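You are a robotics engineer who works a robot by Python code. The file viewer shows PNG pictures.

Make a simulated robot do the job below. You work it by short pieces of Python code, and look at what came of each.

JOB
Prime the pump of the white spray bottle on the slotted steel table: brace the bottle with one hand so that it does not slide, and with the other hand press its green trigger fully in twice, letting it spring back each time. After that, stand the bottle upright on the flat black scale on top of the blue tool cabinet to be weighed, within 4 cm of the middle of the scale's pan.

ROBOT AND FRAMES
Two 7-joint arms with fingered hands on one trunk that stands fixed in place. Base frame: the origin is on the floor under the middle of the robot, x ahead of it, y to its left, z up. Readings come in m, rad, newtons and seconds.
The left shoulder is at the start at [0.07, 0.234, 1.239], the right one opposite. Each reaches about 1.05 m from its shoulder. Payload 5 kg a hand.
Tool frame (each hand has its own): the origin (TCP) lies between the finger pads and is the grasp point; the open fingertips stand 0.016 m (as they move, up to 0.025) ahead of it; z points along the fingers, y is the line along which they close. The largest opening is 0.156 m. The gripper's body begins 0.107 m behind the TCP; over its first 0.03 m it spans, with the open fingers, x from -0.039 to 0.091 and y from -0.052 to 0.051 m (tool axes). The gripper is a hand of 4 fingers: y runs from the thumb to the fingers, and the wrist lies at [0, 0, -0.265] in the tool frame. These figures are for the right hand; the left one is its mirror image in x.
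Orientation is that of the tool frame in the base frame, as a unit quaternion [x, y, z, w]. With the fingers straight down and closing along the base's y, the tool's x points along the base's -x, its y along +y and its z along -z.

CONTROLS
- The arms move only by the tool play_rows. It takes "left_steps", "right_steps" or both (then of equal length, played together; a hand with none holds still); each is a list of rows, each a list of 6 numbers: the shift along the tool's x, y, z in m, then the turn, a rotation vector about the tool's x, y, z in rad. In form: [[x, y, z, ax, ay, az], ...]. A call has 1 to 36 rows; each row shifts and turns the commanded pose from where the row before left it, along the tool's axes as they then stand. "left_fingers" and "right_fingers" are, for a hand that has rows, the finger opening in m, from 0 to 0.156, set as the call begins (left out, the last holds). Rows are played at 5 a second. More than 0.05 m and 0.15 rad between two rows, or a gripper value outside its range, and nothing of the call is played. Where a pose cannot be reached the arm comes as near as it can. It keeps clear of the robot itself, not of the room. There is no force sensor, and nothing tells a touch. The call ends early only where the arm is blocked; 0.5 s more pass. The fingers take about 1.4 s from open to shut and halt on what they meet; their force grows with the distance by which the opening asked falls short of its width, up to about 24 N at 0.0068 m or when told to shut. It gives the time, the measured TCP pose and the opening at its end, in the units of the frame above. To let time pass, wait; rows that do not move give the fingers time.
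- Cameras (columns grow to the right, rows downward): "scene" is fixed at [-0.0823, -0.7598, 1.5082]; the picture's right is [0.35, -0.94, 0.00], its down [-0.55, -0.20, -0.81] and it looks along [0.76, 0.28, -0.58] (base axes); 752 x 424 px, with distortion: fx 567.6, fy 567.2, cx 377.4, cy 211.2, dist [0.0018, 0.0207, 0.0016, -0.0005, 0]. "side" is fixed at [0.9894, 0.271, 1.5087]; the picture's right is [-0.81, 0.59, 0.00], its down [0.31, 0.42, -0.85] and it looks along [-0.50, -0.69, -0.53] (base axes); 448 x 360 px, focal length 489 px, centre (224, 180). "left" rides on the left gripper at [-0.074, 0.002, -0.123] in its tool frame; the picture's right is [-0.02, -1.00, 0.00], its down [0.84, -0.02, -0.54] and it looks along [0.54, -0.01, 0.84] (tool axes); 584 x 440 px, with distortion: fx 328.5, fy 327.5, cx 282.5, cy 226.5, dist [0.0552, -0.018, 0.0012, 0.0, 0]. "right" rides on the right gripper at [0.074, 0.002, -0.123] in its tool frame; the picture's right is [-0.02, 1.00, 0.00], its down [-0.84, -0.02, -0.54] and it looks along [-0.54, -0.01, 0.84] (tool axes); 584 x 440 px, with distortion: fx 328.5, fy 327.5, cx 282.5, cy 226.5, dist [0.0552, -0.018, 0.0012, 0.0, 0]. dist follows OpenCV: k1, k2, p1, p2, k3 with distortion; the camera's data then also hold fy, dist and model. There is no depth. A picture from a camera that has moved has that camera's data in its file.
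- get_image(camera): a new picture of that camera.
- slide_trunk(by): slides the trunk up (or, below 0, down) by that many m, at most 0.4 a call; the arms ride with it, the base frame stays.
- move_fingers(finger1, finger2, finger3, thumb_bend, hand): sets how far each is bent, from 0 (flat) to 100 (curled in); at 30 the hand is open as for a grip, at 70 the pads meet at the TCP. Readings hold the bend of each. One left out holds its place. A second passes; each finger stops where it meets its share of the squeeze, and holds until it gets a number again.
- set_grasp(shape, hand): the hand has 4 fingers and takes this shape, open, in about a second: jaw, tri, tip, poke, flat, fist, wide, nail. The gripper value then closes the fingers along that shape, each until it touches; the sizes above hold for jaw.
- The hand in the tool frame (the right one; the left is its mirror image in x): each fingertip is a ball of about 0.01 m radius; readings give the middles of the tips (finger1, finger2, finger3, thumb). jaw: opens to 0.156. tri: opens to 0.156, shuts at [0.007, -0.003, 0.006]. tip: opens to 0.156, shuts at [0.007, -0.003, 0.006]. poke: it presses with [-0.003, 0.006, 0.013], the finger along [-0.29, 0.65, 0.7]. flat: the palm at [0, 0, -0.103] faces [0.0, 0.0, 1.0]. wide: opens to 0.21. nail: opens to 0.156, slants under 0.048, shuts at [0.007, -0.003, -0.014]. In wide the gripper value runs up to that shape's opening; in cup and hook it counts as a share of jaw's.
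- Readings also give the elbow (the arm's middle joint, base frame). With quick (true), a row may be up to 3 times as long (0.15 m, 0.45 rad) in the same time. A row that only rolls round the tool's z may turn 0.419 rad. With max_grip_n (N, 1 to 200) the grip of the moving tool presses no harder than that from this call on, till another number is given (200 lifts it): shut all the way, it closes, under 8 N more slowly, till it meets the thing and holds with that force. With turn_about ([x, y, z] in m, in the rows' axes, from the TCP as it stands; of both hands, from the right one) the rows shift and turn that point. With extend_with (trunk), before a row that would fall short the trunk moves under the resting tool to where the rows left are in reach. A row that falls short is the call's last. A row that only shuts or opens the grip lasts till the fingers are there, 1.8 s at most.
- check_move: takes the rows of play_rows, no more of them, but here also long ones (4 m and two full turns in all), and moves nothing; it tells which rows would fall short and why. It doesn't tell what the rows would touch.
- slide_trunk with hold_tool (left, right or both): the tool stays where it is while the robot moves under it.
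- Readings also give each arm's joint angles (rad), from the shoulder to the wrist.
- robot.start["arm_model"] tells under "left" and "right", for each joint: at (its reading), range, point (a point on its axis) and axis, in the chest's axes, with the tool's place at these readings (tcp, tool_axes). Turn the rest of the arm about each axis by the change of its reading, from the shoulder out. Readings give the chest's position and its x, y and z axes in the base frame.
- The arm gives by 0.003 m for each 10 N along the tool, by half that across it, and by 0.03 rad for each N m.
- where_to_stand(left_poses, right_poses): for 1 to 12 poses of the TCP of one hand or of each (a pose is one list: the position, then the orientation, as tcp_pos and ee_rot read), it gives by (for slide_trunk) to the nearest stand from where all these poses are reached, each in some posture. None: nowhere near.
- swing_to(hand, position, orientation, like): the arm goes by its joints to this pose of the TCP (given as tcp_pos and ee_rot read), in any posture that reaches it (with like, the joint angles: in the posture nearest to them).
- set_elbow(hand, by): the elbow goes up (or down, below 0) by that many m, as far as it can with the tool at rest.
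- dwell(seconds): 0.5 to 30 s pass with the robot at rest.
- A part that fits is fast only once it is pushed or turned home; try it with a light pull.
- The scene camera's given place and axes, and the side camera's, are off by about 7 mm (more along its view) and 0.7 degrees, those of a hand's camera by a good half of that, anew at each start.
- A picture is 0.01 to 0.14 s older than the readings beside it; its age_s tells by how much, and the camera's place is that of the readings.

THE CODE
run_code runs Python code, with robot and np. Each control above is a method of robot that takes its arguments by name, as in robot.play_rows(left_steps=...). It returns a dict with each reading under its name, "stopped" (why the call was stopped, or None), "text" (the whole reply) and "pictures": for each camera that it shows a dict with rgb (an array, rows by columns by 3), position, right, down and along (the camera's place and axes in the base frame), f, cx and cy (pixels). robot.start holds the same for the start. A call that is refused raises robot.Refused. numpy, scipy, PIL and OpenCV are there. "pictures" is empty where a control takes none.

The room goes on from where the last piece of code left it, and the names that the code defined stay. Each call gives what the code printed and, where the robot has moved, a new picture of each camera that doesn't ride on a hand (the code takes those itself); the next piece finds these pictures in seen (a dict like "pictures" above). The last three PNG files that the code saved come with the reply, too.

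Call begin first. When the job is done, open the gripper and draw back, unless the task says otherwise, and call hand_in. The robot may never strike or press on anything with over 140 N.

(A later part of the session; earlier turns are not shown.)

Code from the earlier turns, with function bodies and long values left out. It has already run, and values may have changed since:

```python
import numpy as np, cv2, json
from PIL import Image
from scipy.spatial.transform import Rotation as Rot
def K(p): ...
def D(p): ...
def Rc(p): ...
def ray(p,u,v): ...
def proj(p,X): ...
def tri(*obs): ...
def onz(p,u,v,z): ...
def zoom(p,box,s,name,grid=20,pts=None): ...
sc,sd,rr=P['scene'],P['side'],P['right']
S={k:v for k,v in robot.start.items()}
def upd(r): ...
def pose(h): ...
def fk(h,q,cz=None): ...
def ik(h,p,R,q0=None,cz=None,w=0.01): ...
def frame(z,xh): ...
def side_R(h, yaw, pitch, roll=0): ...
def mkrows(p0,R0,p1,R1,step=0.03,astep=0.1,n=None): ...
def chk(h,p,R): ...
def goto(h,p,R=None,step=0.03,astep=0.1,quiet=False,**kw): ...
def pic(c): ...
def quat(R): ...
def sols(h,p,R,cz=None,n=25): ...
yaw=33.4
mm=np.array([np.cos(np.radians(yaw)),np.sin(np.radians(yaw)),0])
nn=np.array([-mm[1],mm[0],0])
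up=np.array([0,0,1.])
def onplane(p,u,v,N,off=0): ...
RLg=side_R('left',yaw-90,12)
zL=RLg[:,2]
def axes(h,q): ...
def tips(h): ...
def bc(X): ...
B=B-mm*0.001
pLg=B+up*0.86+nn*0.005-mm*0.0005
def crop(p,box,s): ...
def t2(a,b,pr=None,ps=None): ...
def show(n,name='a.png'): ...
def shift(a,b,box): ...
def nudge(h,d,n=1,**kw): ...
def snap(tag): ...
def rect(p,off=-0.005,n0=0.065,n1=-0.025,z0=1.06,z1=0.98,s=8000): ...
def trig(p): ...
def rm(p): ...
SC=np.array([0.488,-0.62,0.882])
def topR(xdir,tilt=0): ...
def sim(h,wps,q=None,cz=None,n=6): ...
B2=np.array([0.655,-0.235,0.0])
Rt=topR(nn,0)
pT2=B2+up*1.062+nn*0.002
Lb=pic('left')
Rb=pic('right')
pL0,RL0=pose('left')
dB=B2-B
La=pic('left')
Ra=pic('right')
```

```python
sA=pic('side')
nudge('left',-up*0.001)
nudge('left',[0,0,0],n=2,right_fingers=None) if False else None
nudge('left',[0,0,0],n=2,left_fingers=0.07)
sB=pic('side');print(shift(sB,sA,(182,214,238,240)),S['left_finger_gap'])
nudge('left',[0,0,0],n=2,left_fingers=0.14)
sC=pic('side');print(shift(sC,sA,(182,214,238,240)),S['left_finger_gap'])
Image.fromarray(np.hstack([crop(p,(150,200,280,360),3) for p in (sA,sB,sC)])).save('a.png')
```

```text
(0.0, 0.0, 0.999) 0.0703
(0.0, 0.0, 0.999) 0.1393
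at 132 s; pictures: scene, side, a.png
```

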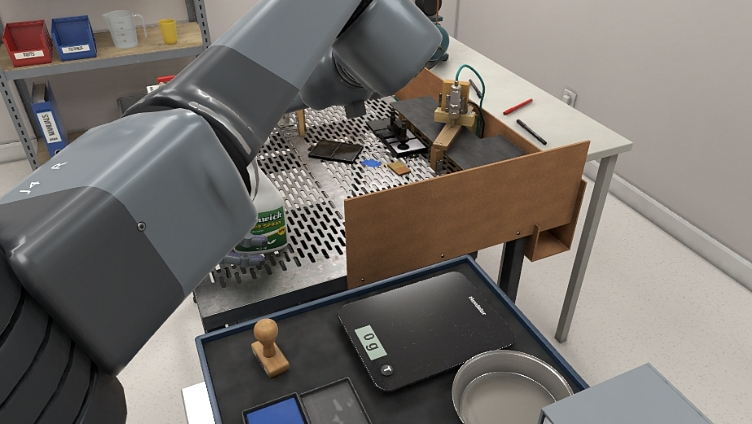

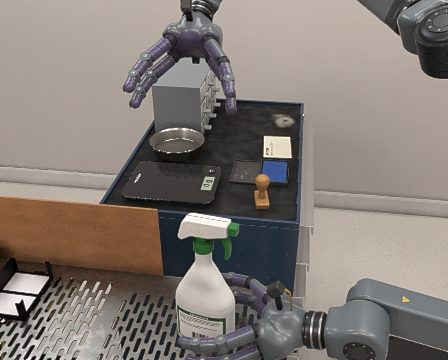

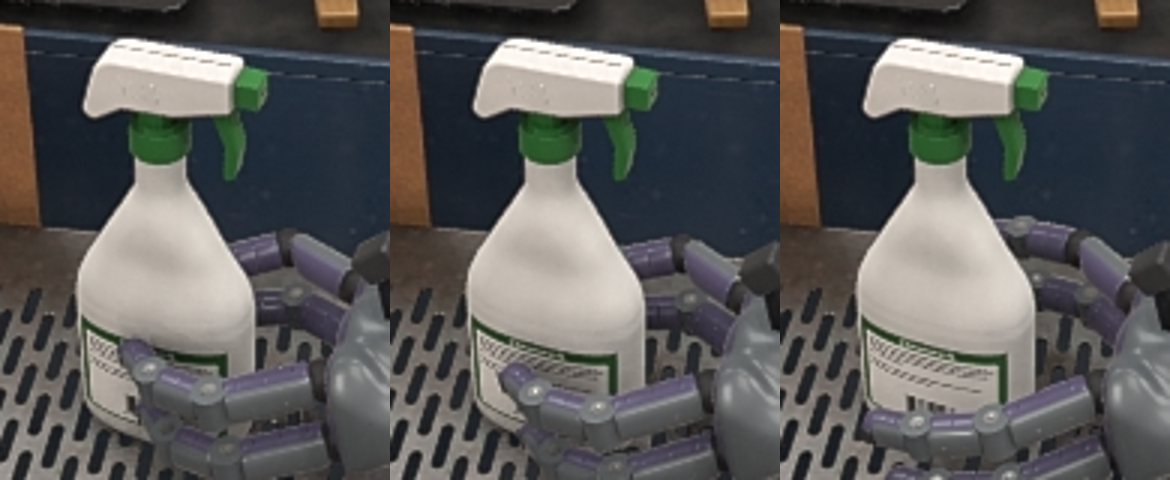

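```python
p,R=pose('left')
goto('left',p-zL*0.14,R,step=0.02)
goto('left',B2+nn*0.26+up*0.95,side_R('left',yaw-90,0),step=0.025)
upd(robot.slide_trunk(by=0.14));print(S['chest position'],S['left_tcp_pos'],S['right_tcp_pos'])
sim('right',[(pT2+up*0.12,Rt),(pT2,Rt),(pT2+up*0.19,Rt),(SC+up*0.37,Rt),(SC+up*0.262,Rt)])
chk('right',pT2+up*0.12,Rt)
```

```text
left at [ 0.5761 -0.1149  0.8809] err [-0.0012  0.0008 -0.0004] ang 0.000 gap 0.1394 q [0.162, 0.614, -0.925, 2.046, 0.436, -0.272, 1.628] elb [0.1372, 0.413, 0.9456] chest 1.2375
left at [ 0.512  -0.0188  0.9507] err [ 0.0001 -0.0009  0.0007] ang 0.002 gap 0.1394 q [-0.133, 0.944, -0.731, 2.293, 0.475, 0.089, 1.634] elb [0.0626, 0.5031, 1.0147] chest 1.2375
[0.0008, -0.001, 1.3785] [0.5137, -0.0184, 1.0914] [0.572, -0.4179, 1.3301]
[ 0.65 -0.23  1.18] [ 1.27  0.85 -1.06  1.79  1.43 -1.89  0.29] 0.000 [ 0.32 -0.48  1.32] [ 0.65 -0.23  1.45]
[ 0.65 -0.23  1.06] [ 1.12  0.87 -1.15  1.8   1.31 -1.7   0.27] 0.000 [ 0.3  -0.48  1.28] [ 0.65 -0.23  1.33]
[ 0.65 -0.23  1.25] [ 1.39  0.81 -1.03  1.75  1.51 -1.99  0.31] 0.000 [ 0.33 -0.47  1.35] [ 0.65 -0.23  1.52]
[ 0.49 -0.62  1.25] [ 1.26  1.66 -0.97  1.8   1.67 -1.85 -0.42] 0.000 [ 0.07 -0.59  1.4 ] [ 0.49 -0.62  1.52]
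[ 0.49 -0.62  1.14] [ 1.15  1.72 -1.12  1.86  1.64 -1.58 -0.43] 0.000 [ 0.05 -0.59  1.4 ] [ 0.49 -0.62  1.41]
every row is in reach
right fingertips at the last pose, as now bent (base frame): [[0.715, -0.168, 1.175], [0.739, -0.205, 1.175], [0.592, -0.301, 1.177], [0.567, -0.264, 1.176]]
at 138 s; pictures: scene, side
```

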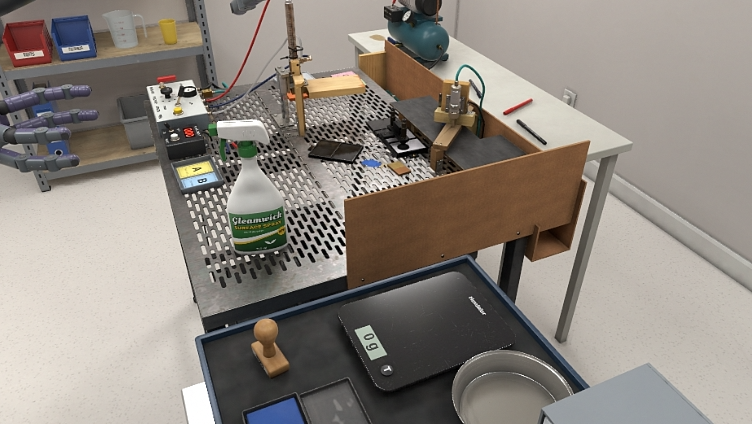

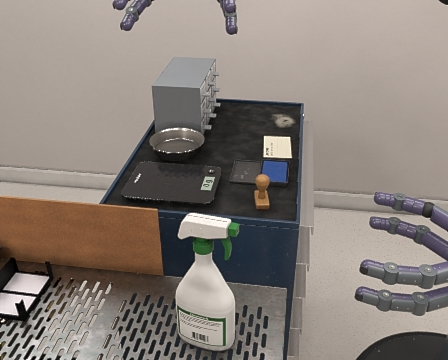

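```python
B0=B.copy();B=B2.copy()
goto('right',pT2+up*0.12,Rt,step=0.025,astep=0.08,right_fingers=0.08)
goto('right',pT2+up*0.05,Rt,step=0.02)
R10=pic('right');L10=pic('left');s10=pic('side');c10=pic('scene')
mod=[B+nn*0.044+up*1.072,B-nn*0.0235+up*1.069,B+nn*0.061+up*1.059]
zoom(R10,(0,0,584,440),2,'r.png',20,pts=list(tips('right'))+mod)
zoom(L10,(190,0,390,250),4,'l.png',10,pts=list(tips('right'))+mod)
zoom(s10,(140,150,280,290),7,'a.png',10,pts=list(tips('right'))+mod)
```

```text
right at [ 0.6521 -0.2344  1.1828] err [-0.0018 -0.0011  0.0008] ang 0.006 gap 0.0795 q [1.304, 0.862, -1.103, 1.796, 1.454, -1.869, 0.293] elb [0.3146, -0.4769, 1.3275] chest 1.3796
right at [ 0.6539 -0.2335  1.1104] err [ 0.     -0.0002 -0.0016] ang 0.008 gap 0.0795 q [1.204, 0.869, -1.141, 1.794, 1.379, -1.763, 0.276] elb [0.3075, -0.4812, 1.3033] chest 1.3796
at 144 s; pictures: scene, side, r.png, l.png, a.png
```

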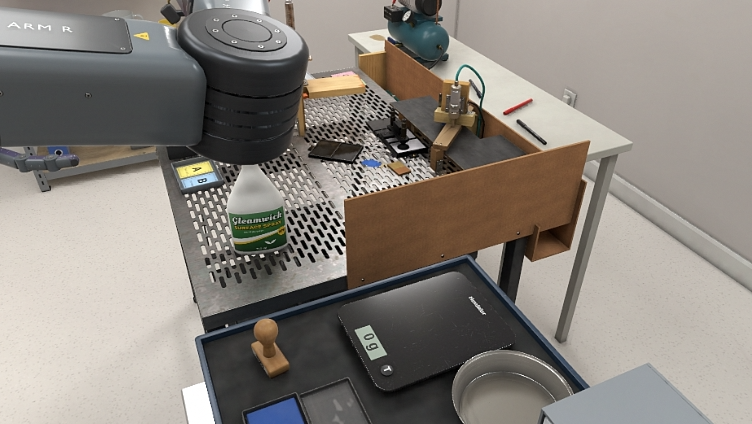

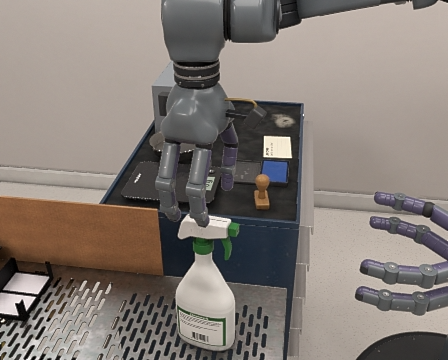

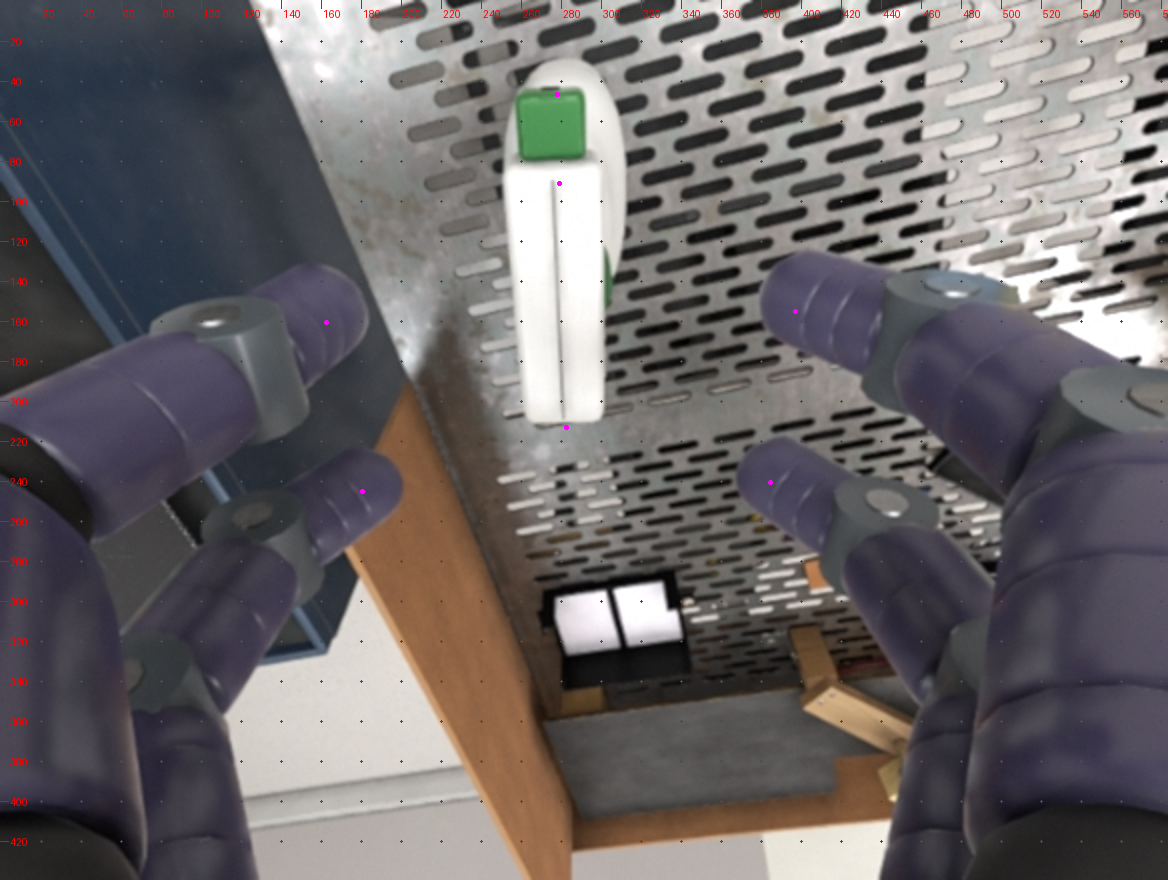

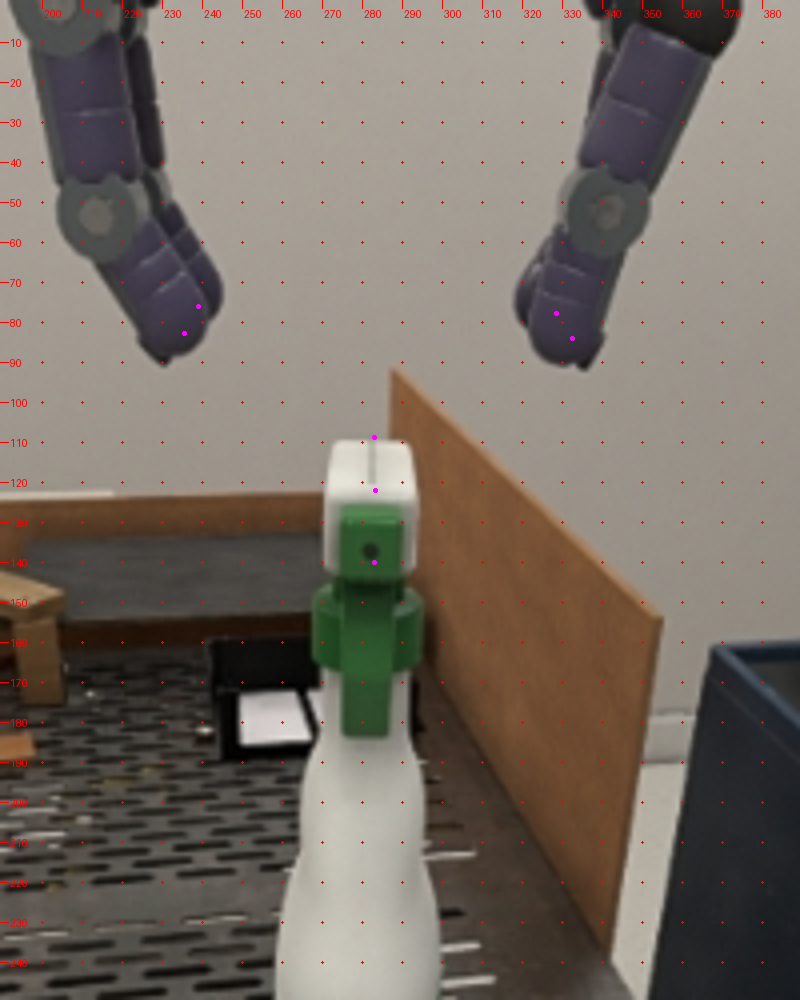

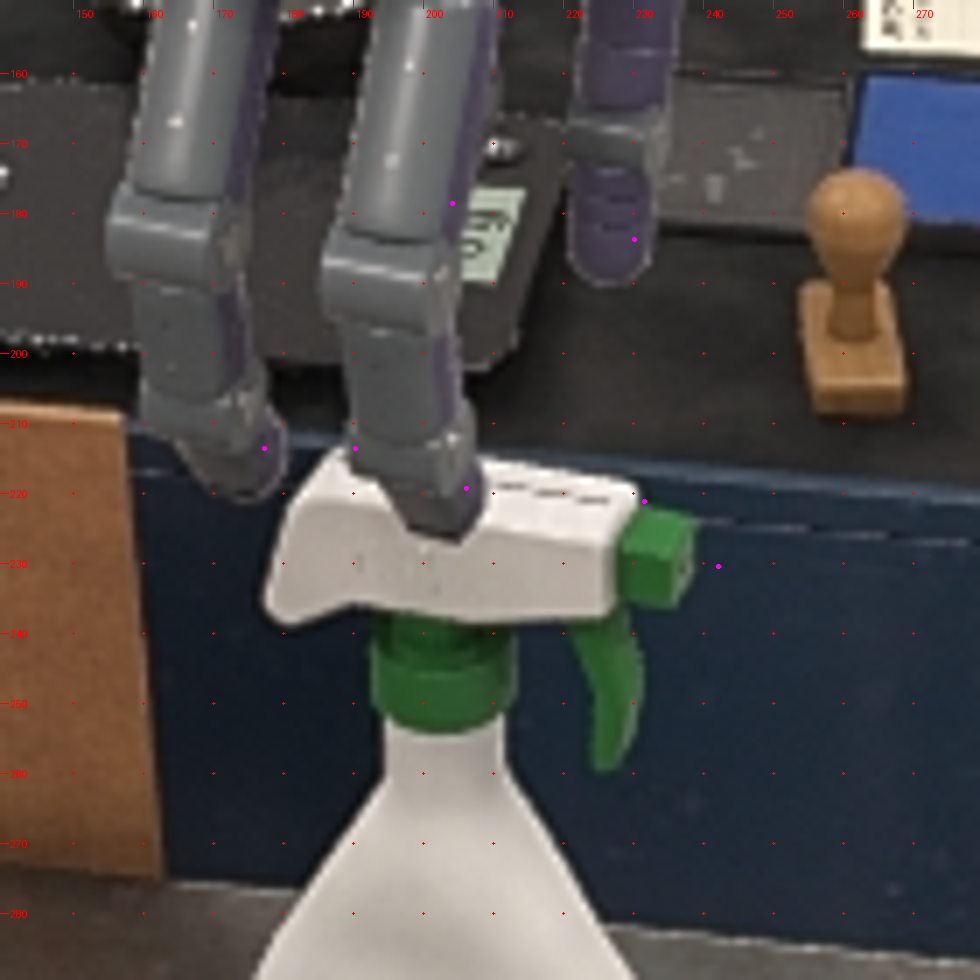

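```python
pT2=B+up*1.062+nn*0.003-mm*0.0008
goto('right',pT2,Rt,step=0.012)
nudge('right',[0,0,0],n=2,right_fingers=0.036)
print(S['right_finger_gap'],bc(tips('right')))
R11=pic('right');L11=pic('left');s11=pic('side')
Image.fromarray(np.hstack([crop(R11,(110,20,450,320),2),crop(L11,(220,60,350,210),4),crop(s11,(160,180,260,280),6)])).save('a.png')
```

```text
right at [ 0.6529 -0.2342  1.0636] err [ 0.0002 -0.0013  0.0016] ang 0.006 gap 0.0795 q [1.168, 0.881, -1.203, 1.798, 1.332, -1.674, 0.276] elb [0.3017, -0.486, 1.2913] chest 1.3768
0.0352 [[ 0.0233  0.0277  1.0566]
 [-0.0209  0.0267  1.0573]
 [-0.0199 -0.0291  1.0574]
 [ 0.0241 -0.0288  1.0567]]
at 147 s; pictures: scene, side, a.png
```

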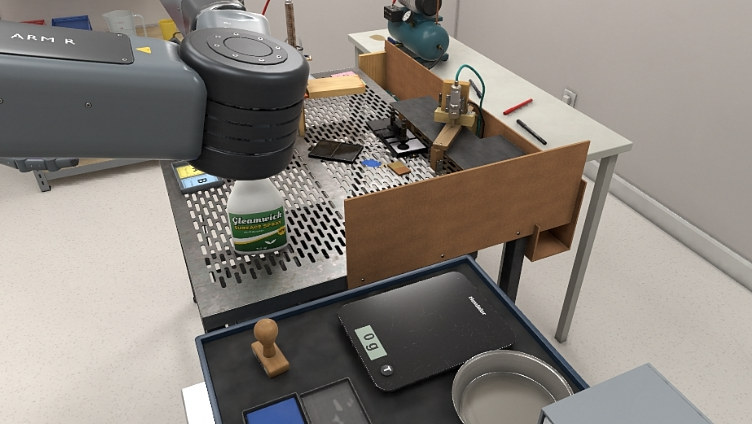

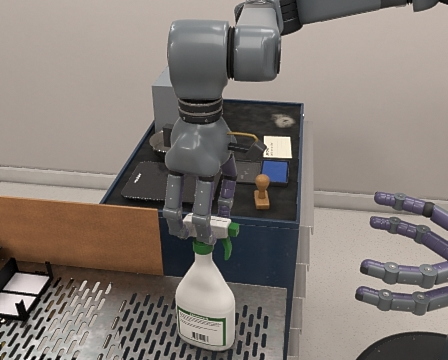

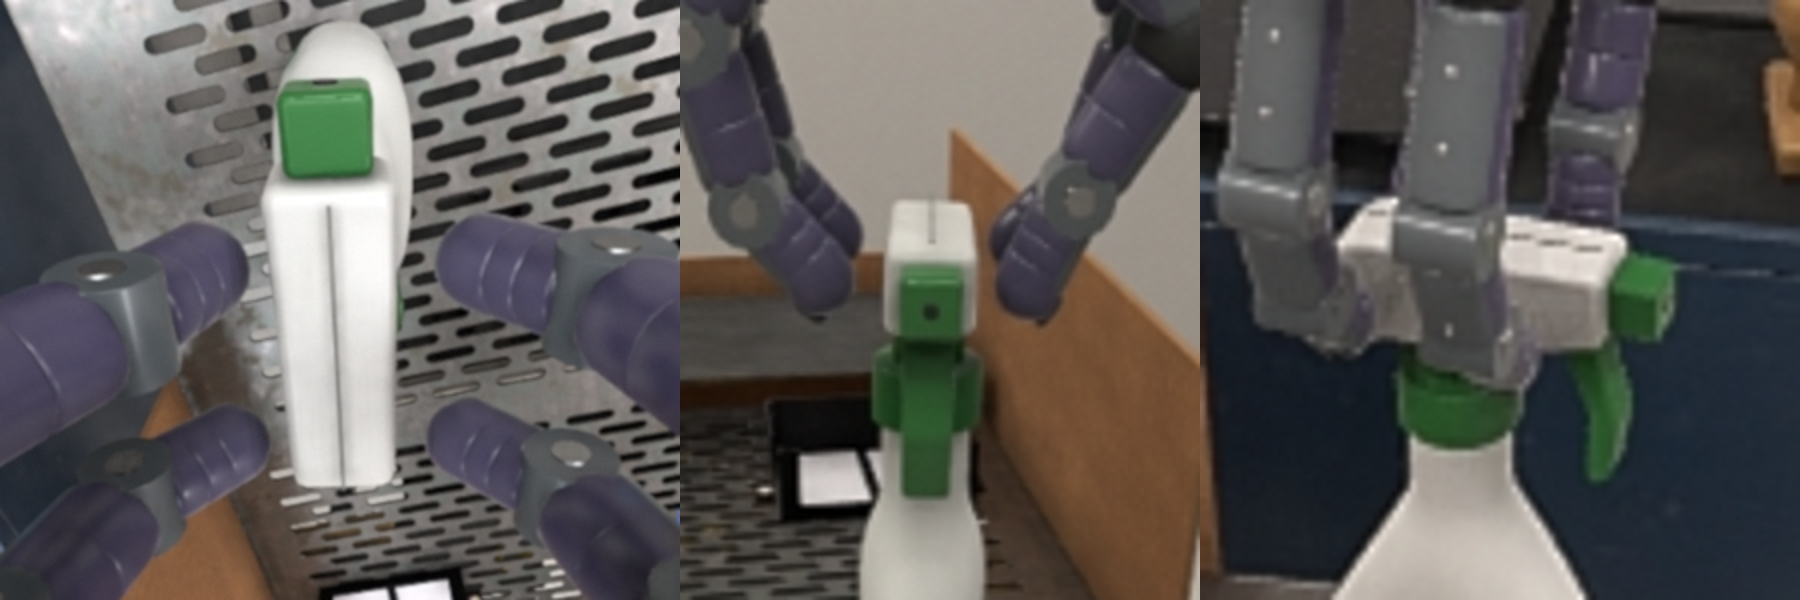

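```python
nudge('right',-mm*0.0015-up*0.003+nn*0.001)
nudge('right',[0,0,0],n=3,right_fingers=0.0)
print(S['right_finger_gap'],S['right_bend'],bc(tips('right')))
pG,RG=pose('right');R12=pic('right');s12=pic('side')
print(shift(s12,s11,(180,270,235,345)))
nudge('right',up*0.02,n=5)
upd(robot.dwell(seconds=1))
print(S['right_finger_gap'],pose('right')[0]-pG)
R13=pic('right');s13=pic('side');L13=pic('left')
print('slip',shift(R13,R12,(245,55,310,130)))
Image.fromarray(np.hstack([crop(R12,(150,20,410,320),2),crop(R13,(150,20,410,320),2),crop(s13,(160,160,260,360),3)])).save('a.png')
```

```text
0.0185 [66.0, 66.0, 66.0, 65.0] [[ 0.0255  0.0165  1.0517]
 [-0.0186  0.0168  1.0521]
 [-0.0185 -0.0201  1.0525]
 [ 0.0261 -0.0199  1.0523]]
(-0.20000000000000018, 0.0, 0.992)
0.0185 [0.0005 0.0004 0.0221]
slip (0.0, 0.0, 0.995)
at 153 s; pictures: scene, side, a.png
```

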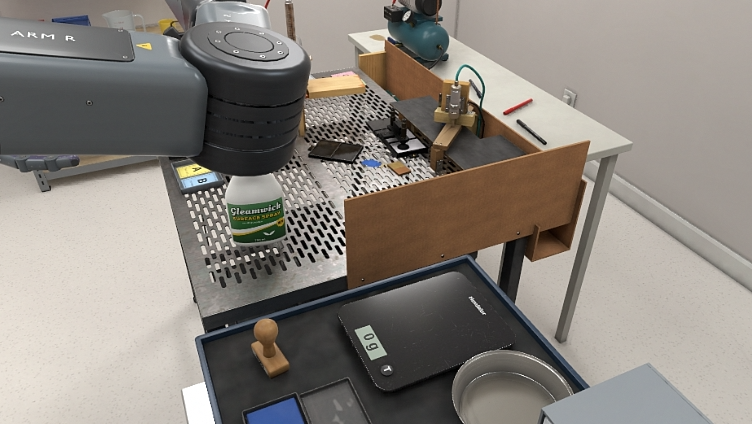

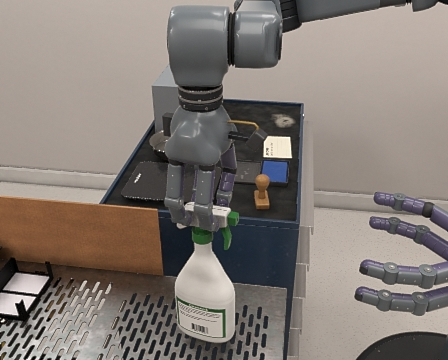

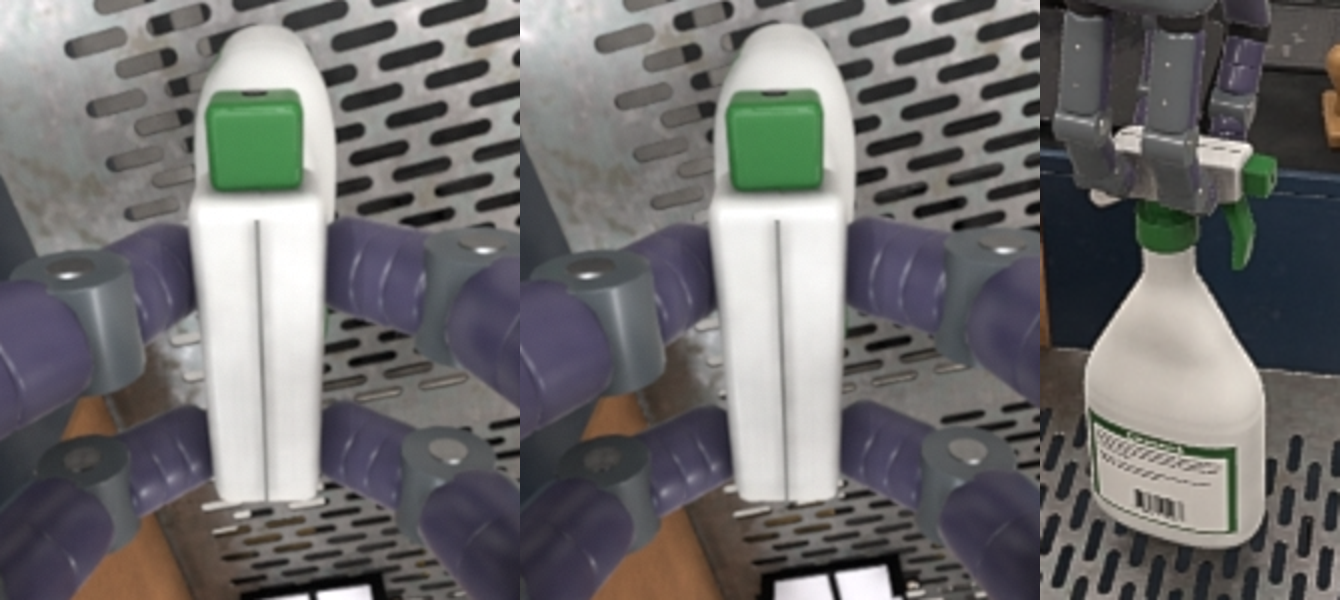

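```python
print(pG)
nudge('right',up*0.07,n=7)
upd(robot.slide_trunk(by=0.10));print(S['chest position'],pose('right')[0],S['right_finger_gap'])
print('slip',shift(pic('right'),R12,(245,55,310,130)))
zc=pose('right')[0][2]
TG=np.array([0.494,-0.625,0.0])+nn*0.004
goto('right',[0.53,-0.40,zc],RG,step=0.015)
print('slip',shift(pic('right'),R12,(245,55,310,130)))
goto('right',TG+up*zc,RG,step=0.015)
goto('right',TG+up*(pG[2]+0.084+0.035),RG,step=0.012)
R14=pic('right');print('slip',shift(R14,R12,(245,55,310,130)))
Image.fromarray(R14['rgb']).resize((1168,880)).save('r.png')
```

```text
[ 0.6518 -0.233   1.058 ]
[0.0021, 0.0002, 1.4792] [ 0.6513 -0.2333  1.2513] 0.0185
slip (-0.20000000000000018, -0.20000000000000018, 0.99)
right at [ 0.53   -0.3983  1.2492] err [ 0.      0.0017 -0.0021] ang 0.000 gap 0.0185 q [1.121, 1.466, -1.016, 2.147, 1.588, -1.684, 0.087] elb [0.1349, -0.5791, 1.4675] chest 1.4793
slip (-0.20000000000000018, 0.1999999999999993, 0.993)
right at [ 0.4921 -0.6228  1.2527] err [ 0.0003 -0.0011  0.0014] ang 0.000 gap 0.0185 q [1.049, 1.714, -1.007, 1.843, 1.651, -1.592, -0.429] elb [0.0559, -0.5866, 1.5053] chest 1.4786
right at [ 0.4918 -0.621   1.176 ] err [ 0.      0.0007 -0.001 ] ang 0.007 gap 0.0185 q [0.962, 1.717, -1.098, 1.854, 1.616, -1.412, -0.428] elb [0.0614, -0.5846, 1.5055] chest 1.4786
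slip (-0.20000000000000018, 0.0, 0.982)
at 165 s; pictures: scene, side, r.png
```

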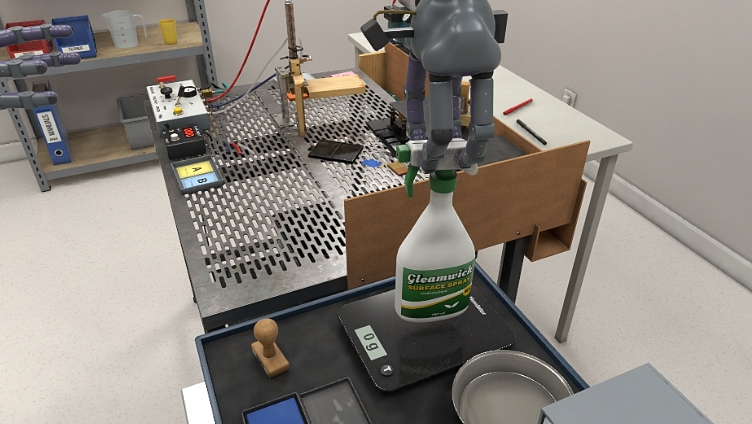

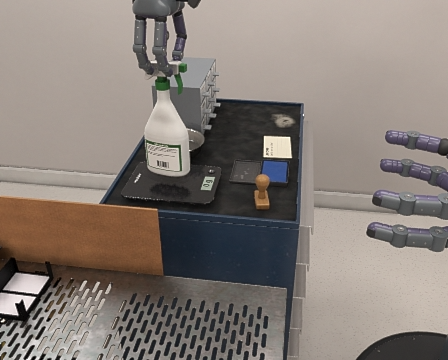

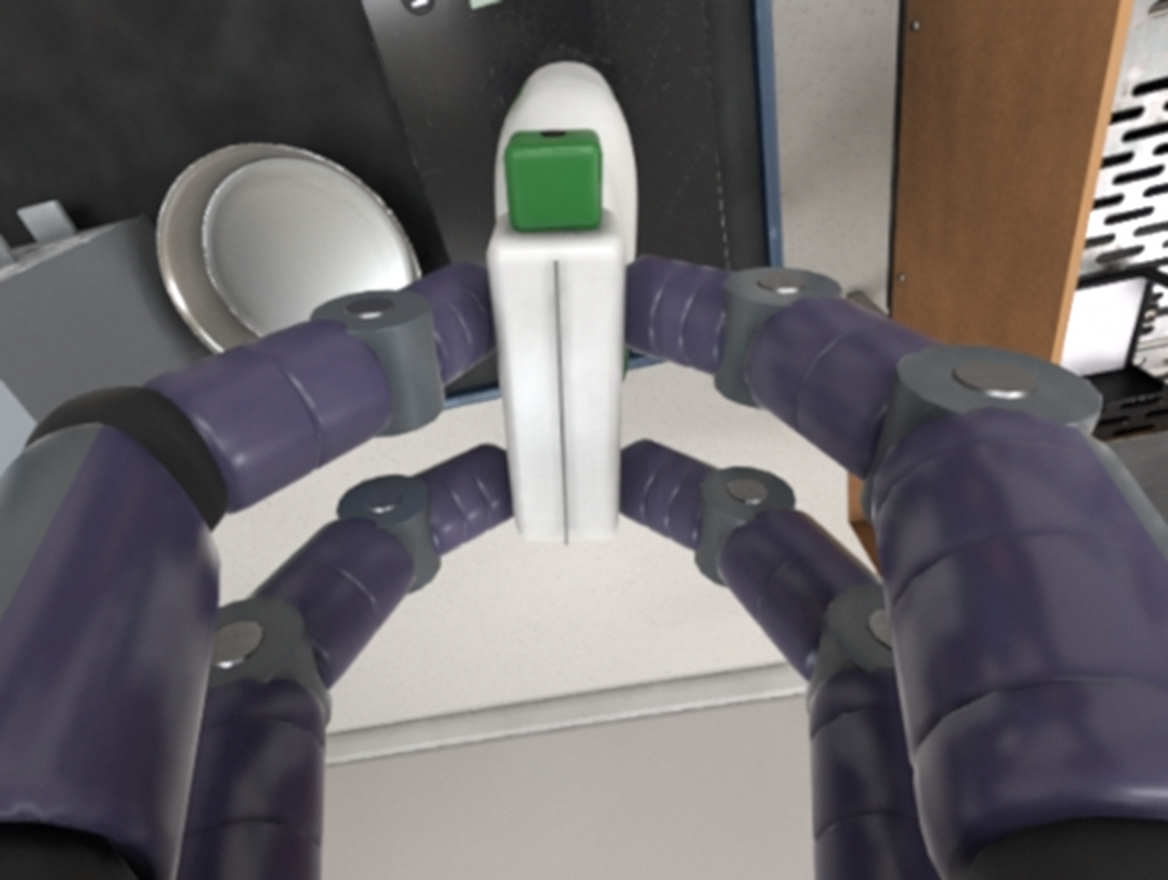

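```python
goto('right',TG+up*(pG[2]+0.084+0.010),RG,step=0.006)
def disp(p): return np.rot90(crop(p,(345,315,400,370),5),1)
d0=pic('scene');ims=[disp(d0)]
def dch(p): 
    a=p['rgb'][326:360,356:386].astype(float).mean(2);b=d0['rgb'][326:360,356:386].astype(float).mean(2);return np.abs(a-b).mean()
for i in range(5):
    nudge('right',-up*0.0025);upd(robot.dwell(seconds=0.5))
    p=pic('scene');ims.append(disp(p));c=dch(p);print(pose('right')[0],c,shift(pic('right'),R12,(245,55,310,130)))
    if c>5:break
Image.fromarray(np.hstack(ims)).save('a.png')
```

```text
right at [ 0.4926 -0.6209  1.1528] err [0.0008 0.0008 0.0008] ang 0.008 gap 0.0185 q [0.934, 1.7, -1.121, 1.843, 1.59, -1.375, -0.421] elb [0.0661, -0.5859, 1.4996] chest 1.4786
[ 0.4924 -0.6226  1.1514] 0.8732026143790852 (-0.20000000000000018, 0.0, 0.979)
[ 0.4926 -0.622   1.1487] 0.7784313725490197 (-0.20000000000000018, 0.0, 0.979)
[ 0.4918 -0.6215  1.1464] 17.99607843137255 (0.0, 0.1999999999999993, 0.979)
at 170 s; pictures: scene, side, a.png
```

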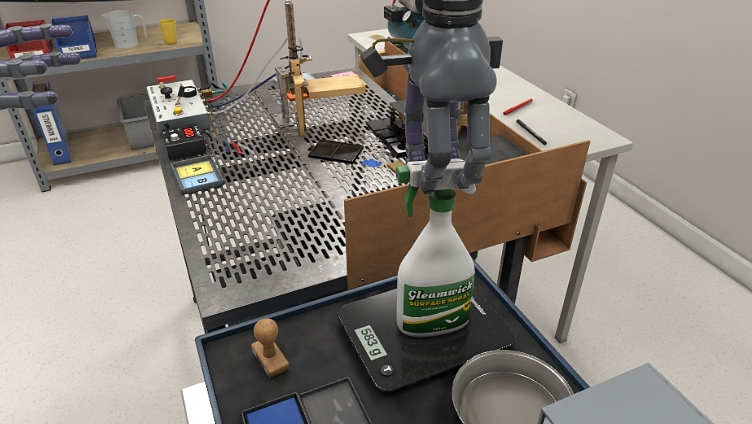

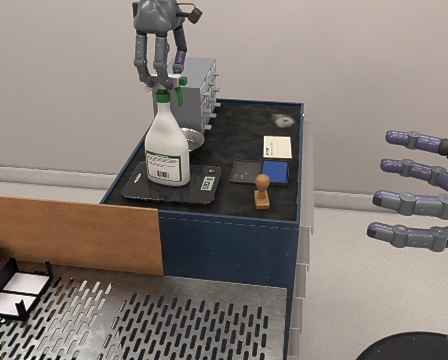

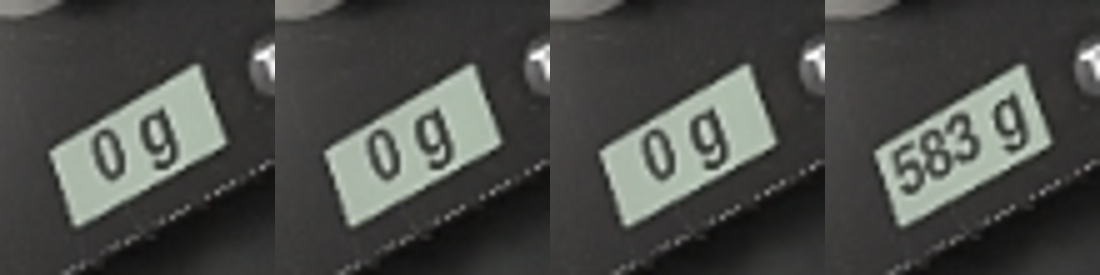

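```python
cA=pic('scene')
nudge('right',[0,0,0],n=3,right_fingers=0.036)
cB=pic('scene');print(shift(cB,cA,(398,230,475,335)),S['right_finger_gap'])
nudge('right',[0,0,0],n=2,right_fingers=0.09)
nudge('right',up*0.12,n=8)
upd(robot.dwell(seconds=1))
cC=pic('scene');sC=pic('side');R15=pic('right');print(shift(cC,cA,(398,230,475,335)),pose('right')[0])
zoom(cC,(320,140,540,410),4,'a.png',10)
zoom(sC,(105,65,235,215),6,'b.png',10)
zoom(R15,(0,0,584,440),2,'r.png',20)
```

```text
(0.1999999999999993, 0.0, 0.998) 0.0358
(0.1999999999999993, 0.0, 0.997) [ 0.4922 -0.6217  1.2641]
at 176 s; pictures: scene, side, a.png, b.png, r.png
```

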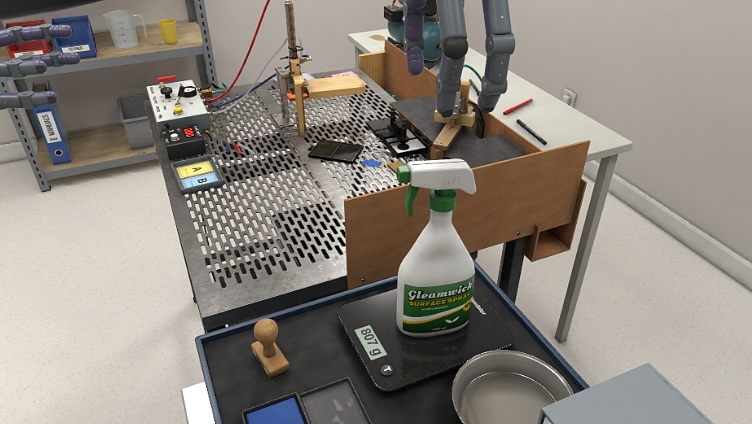

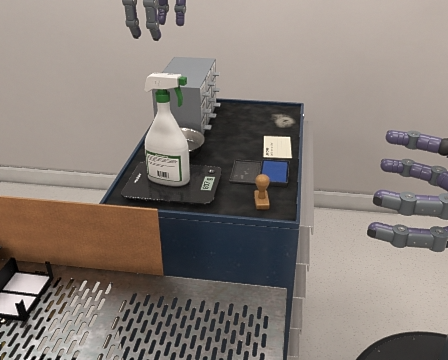

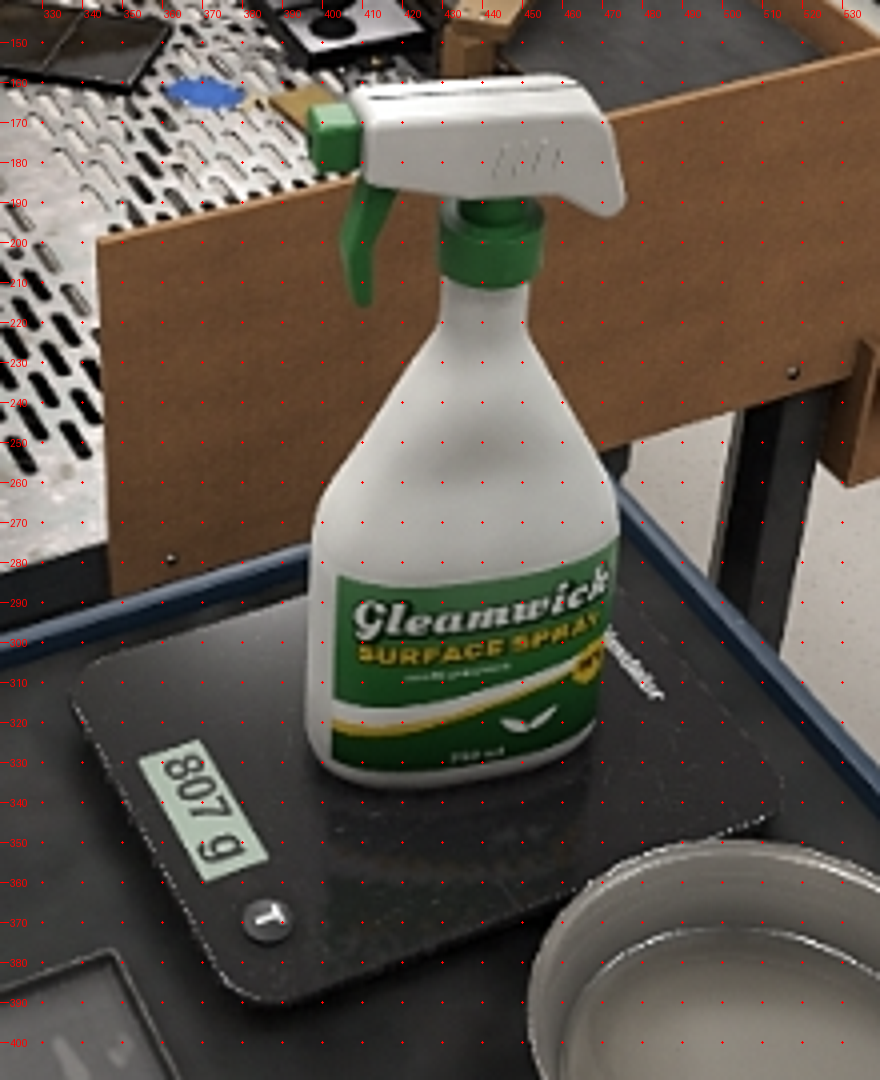

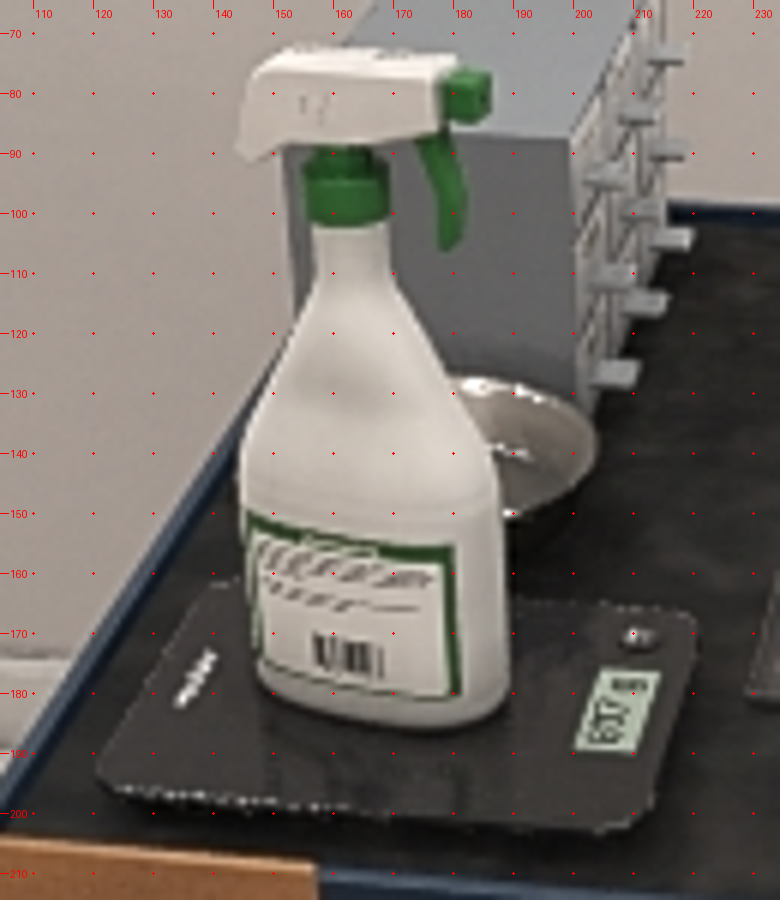

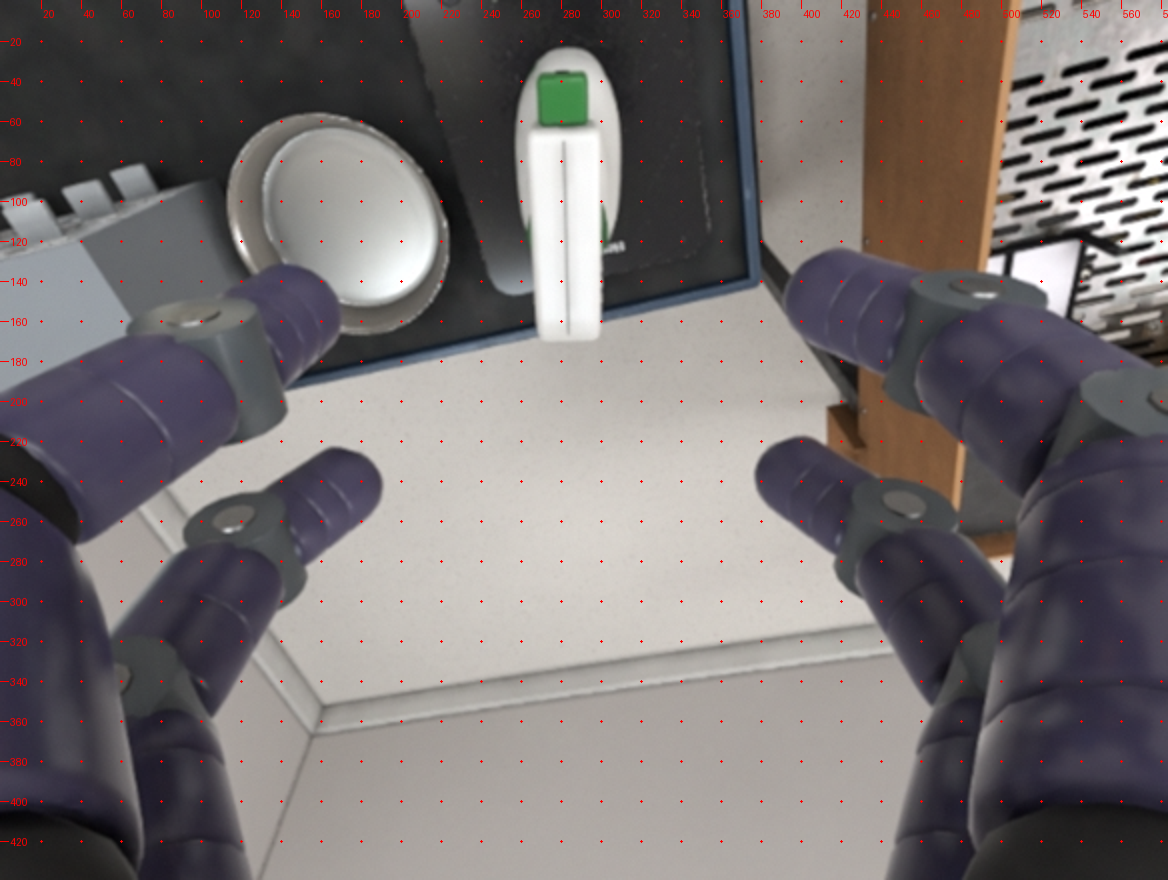

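```python
X,e=tri((cC,442.3,200),(sC,162.2,95.5));print('axis',X,e)
c1=np.array([onz(sc,u,v,0.884) for u,v in [(334,309),(463,267),(519,343),(381,394)]]).mean(0)
c2=np.array([onz(sd,u,v,0.884) for u,v in [(140,160.5),(222,166.5),(211,203.5),(118,196)]]).mean(0)
print(c1,c2,'offset',np.linalg.norm((X-c1)[:2]),np.linalg.norm((X-c2)[:2]))
goto('right',[0.50,-0.42,1.33],None,step=0.025,right_fingers=0.156)
upd(robot.dwell(seconds=2))
cD=pic('scene');print(shift(cD,cC,(398,160,475,335)))
Image.fromarray(np.vstack([sc['rgb'],cD['rgb']])).resize((1128,1272),Image.LANCZOS).save('a.png')
```

```text
axis [ 0.4985 -0.6301  1.1015] [0.0015 0.0015]
[ 0.49   -0.6225  0.884 ] [ 0.4919 -0.6169  0.884 ] offset 0.011469644617433345 0.014784732965405546
right at [ 0.5027 -0.4209  1.332 ] err [ 0.0027 -0.0009  0.002 ] ang 0.004 gap 0.1559 q [1.166, 1.522, -0.86, 2.155, 1.723, -1.838, 0.066] elb [0.1214, -0.5824, 1.4819] chest 1.4777
(0.0, 0.0, 0.998)
at 181 s; pictures: scene, side, a.png
```

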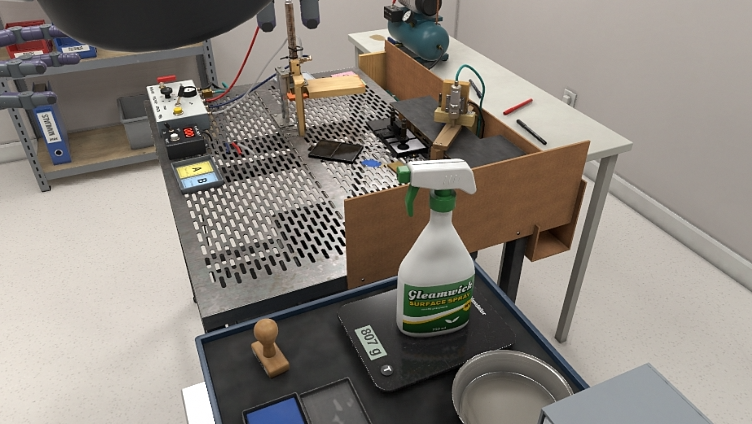

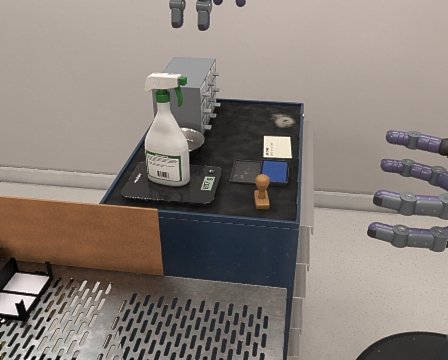

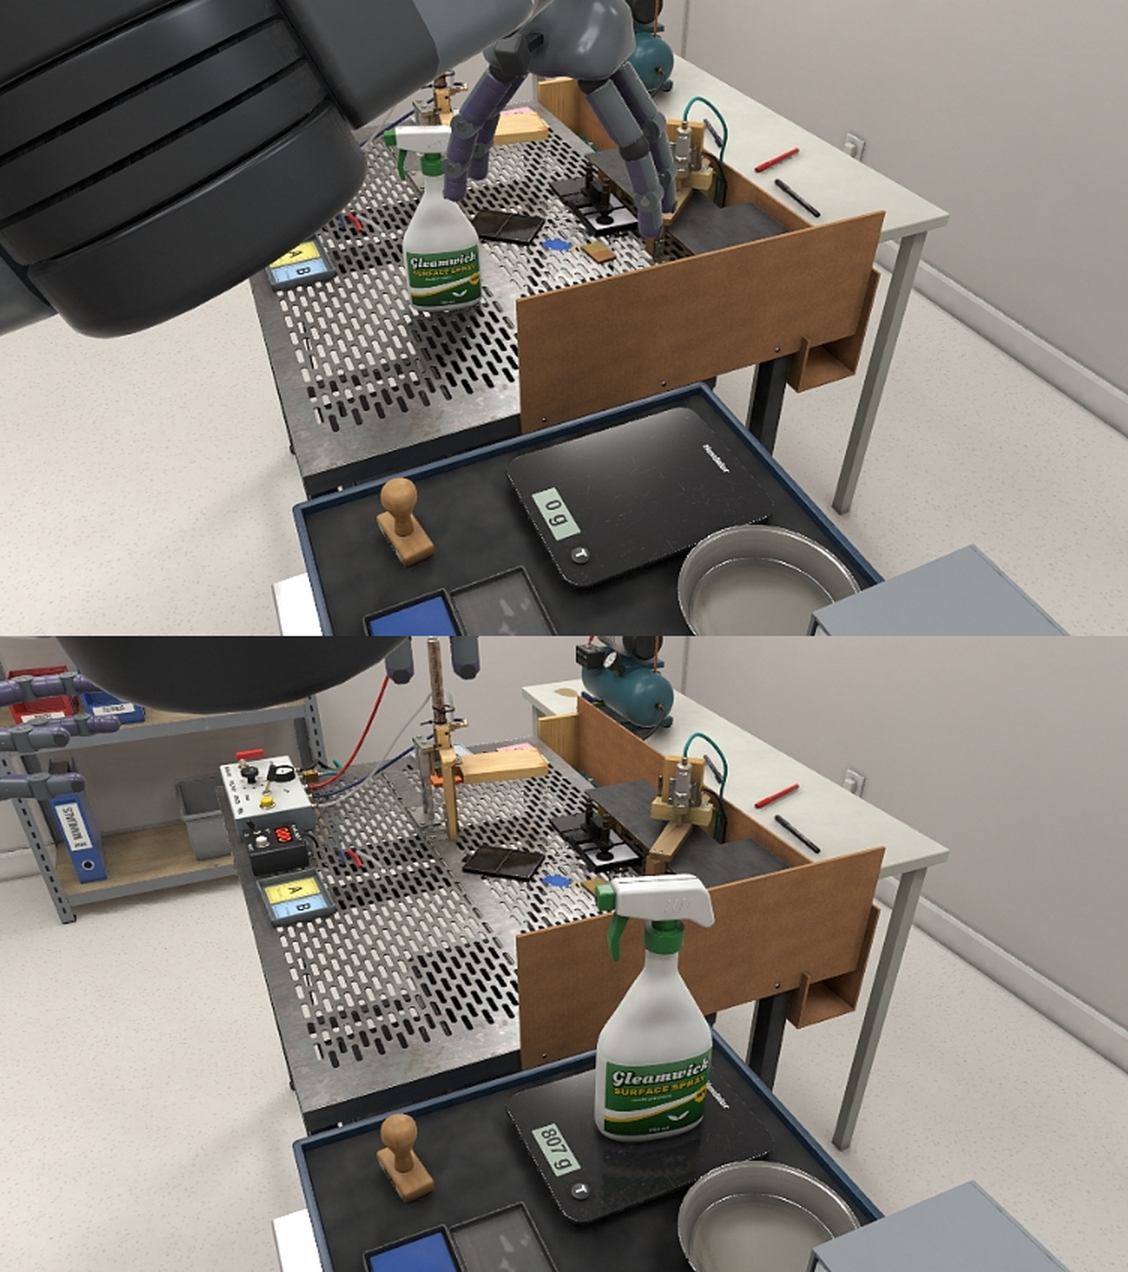

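Request:
hand_in()

```text
Handed in.
```

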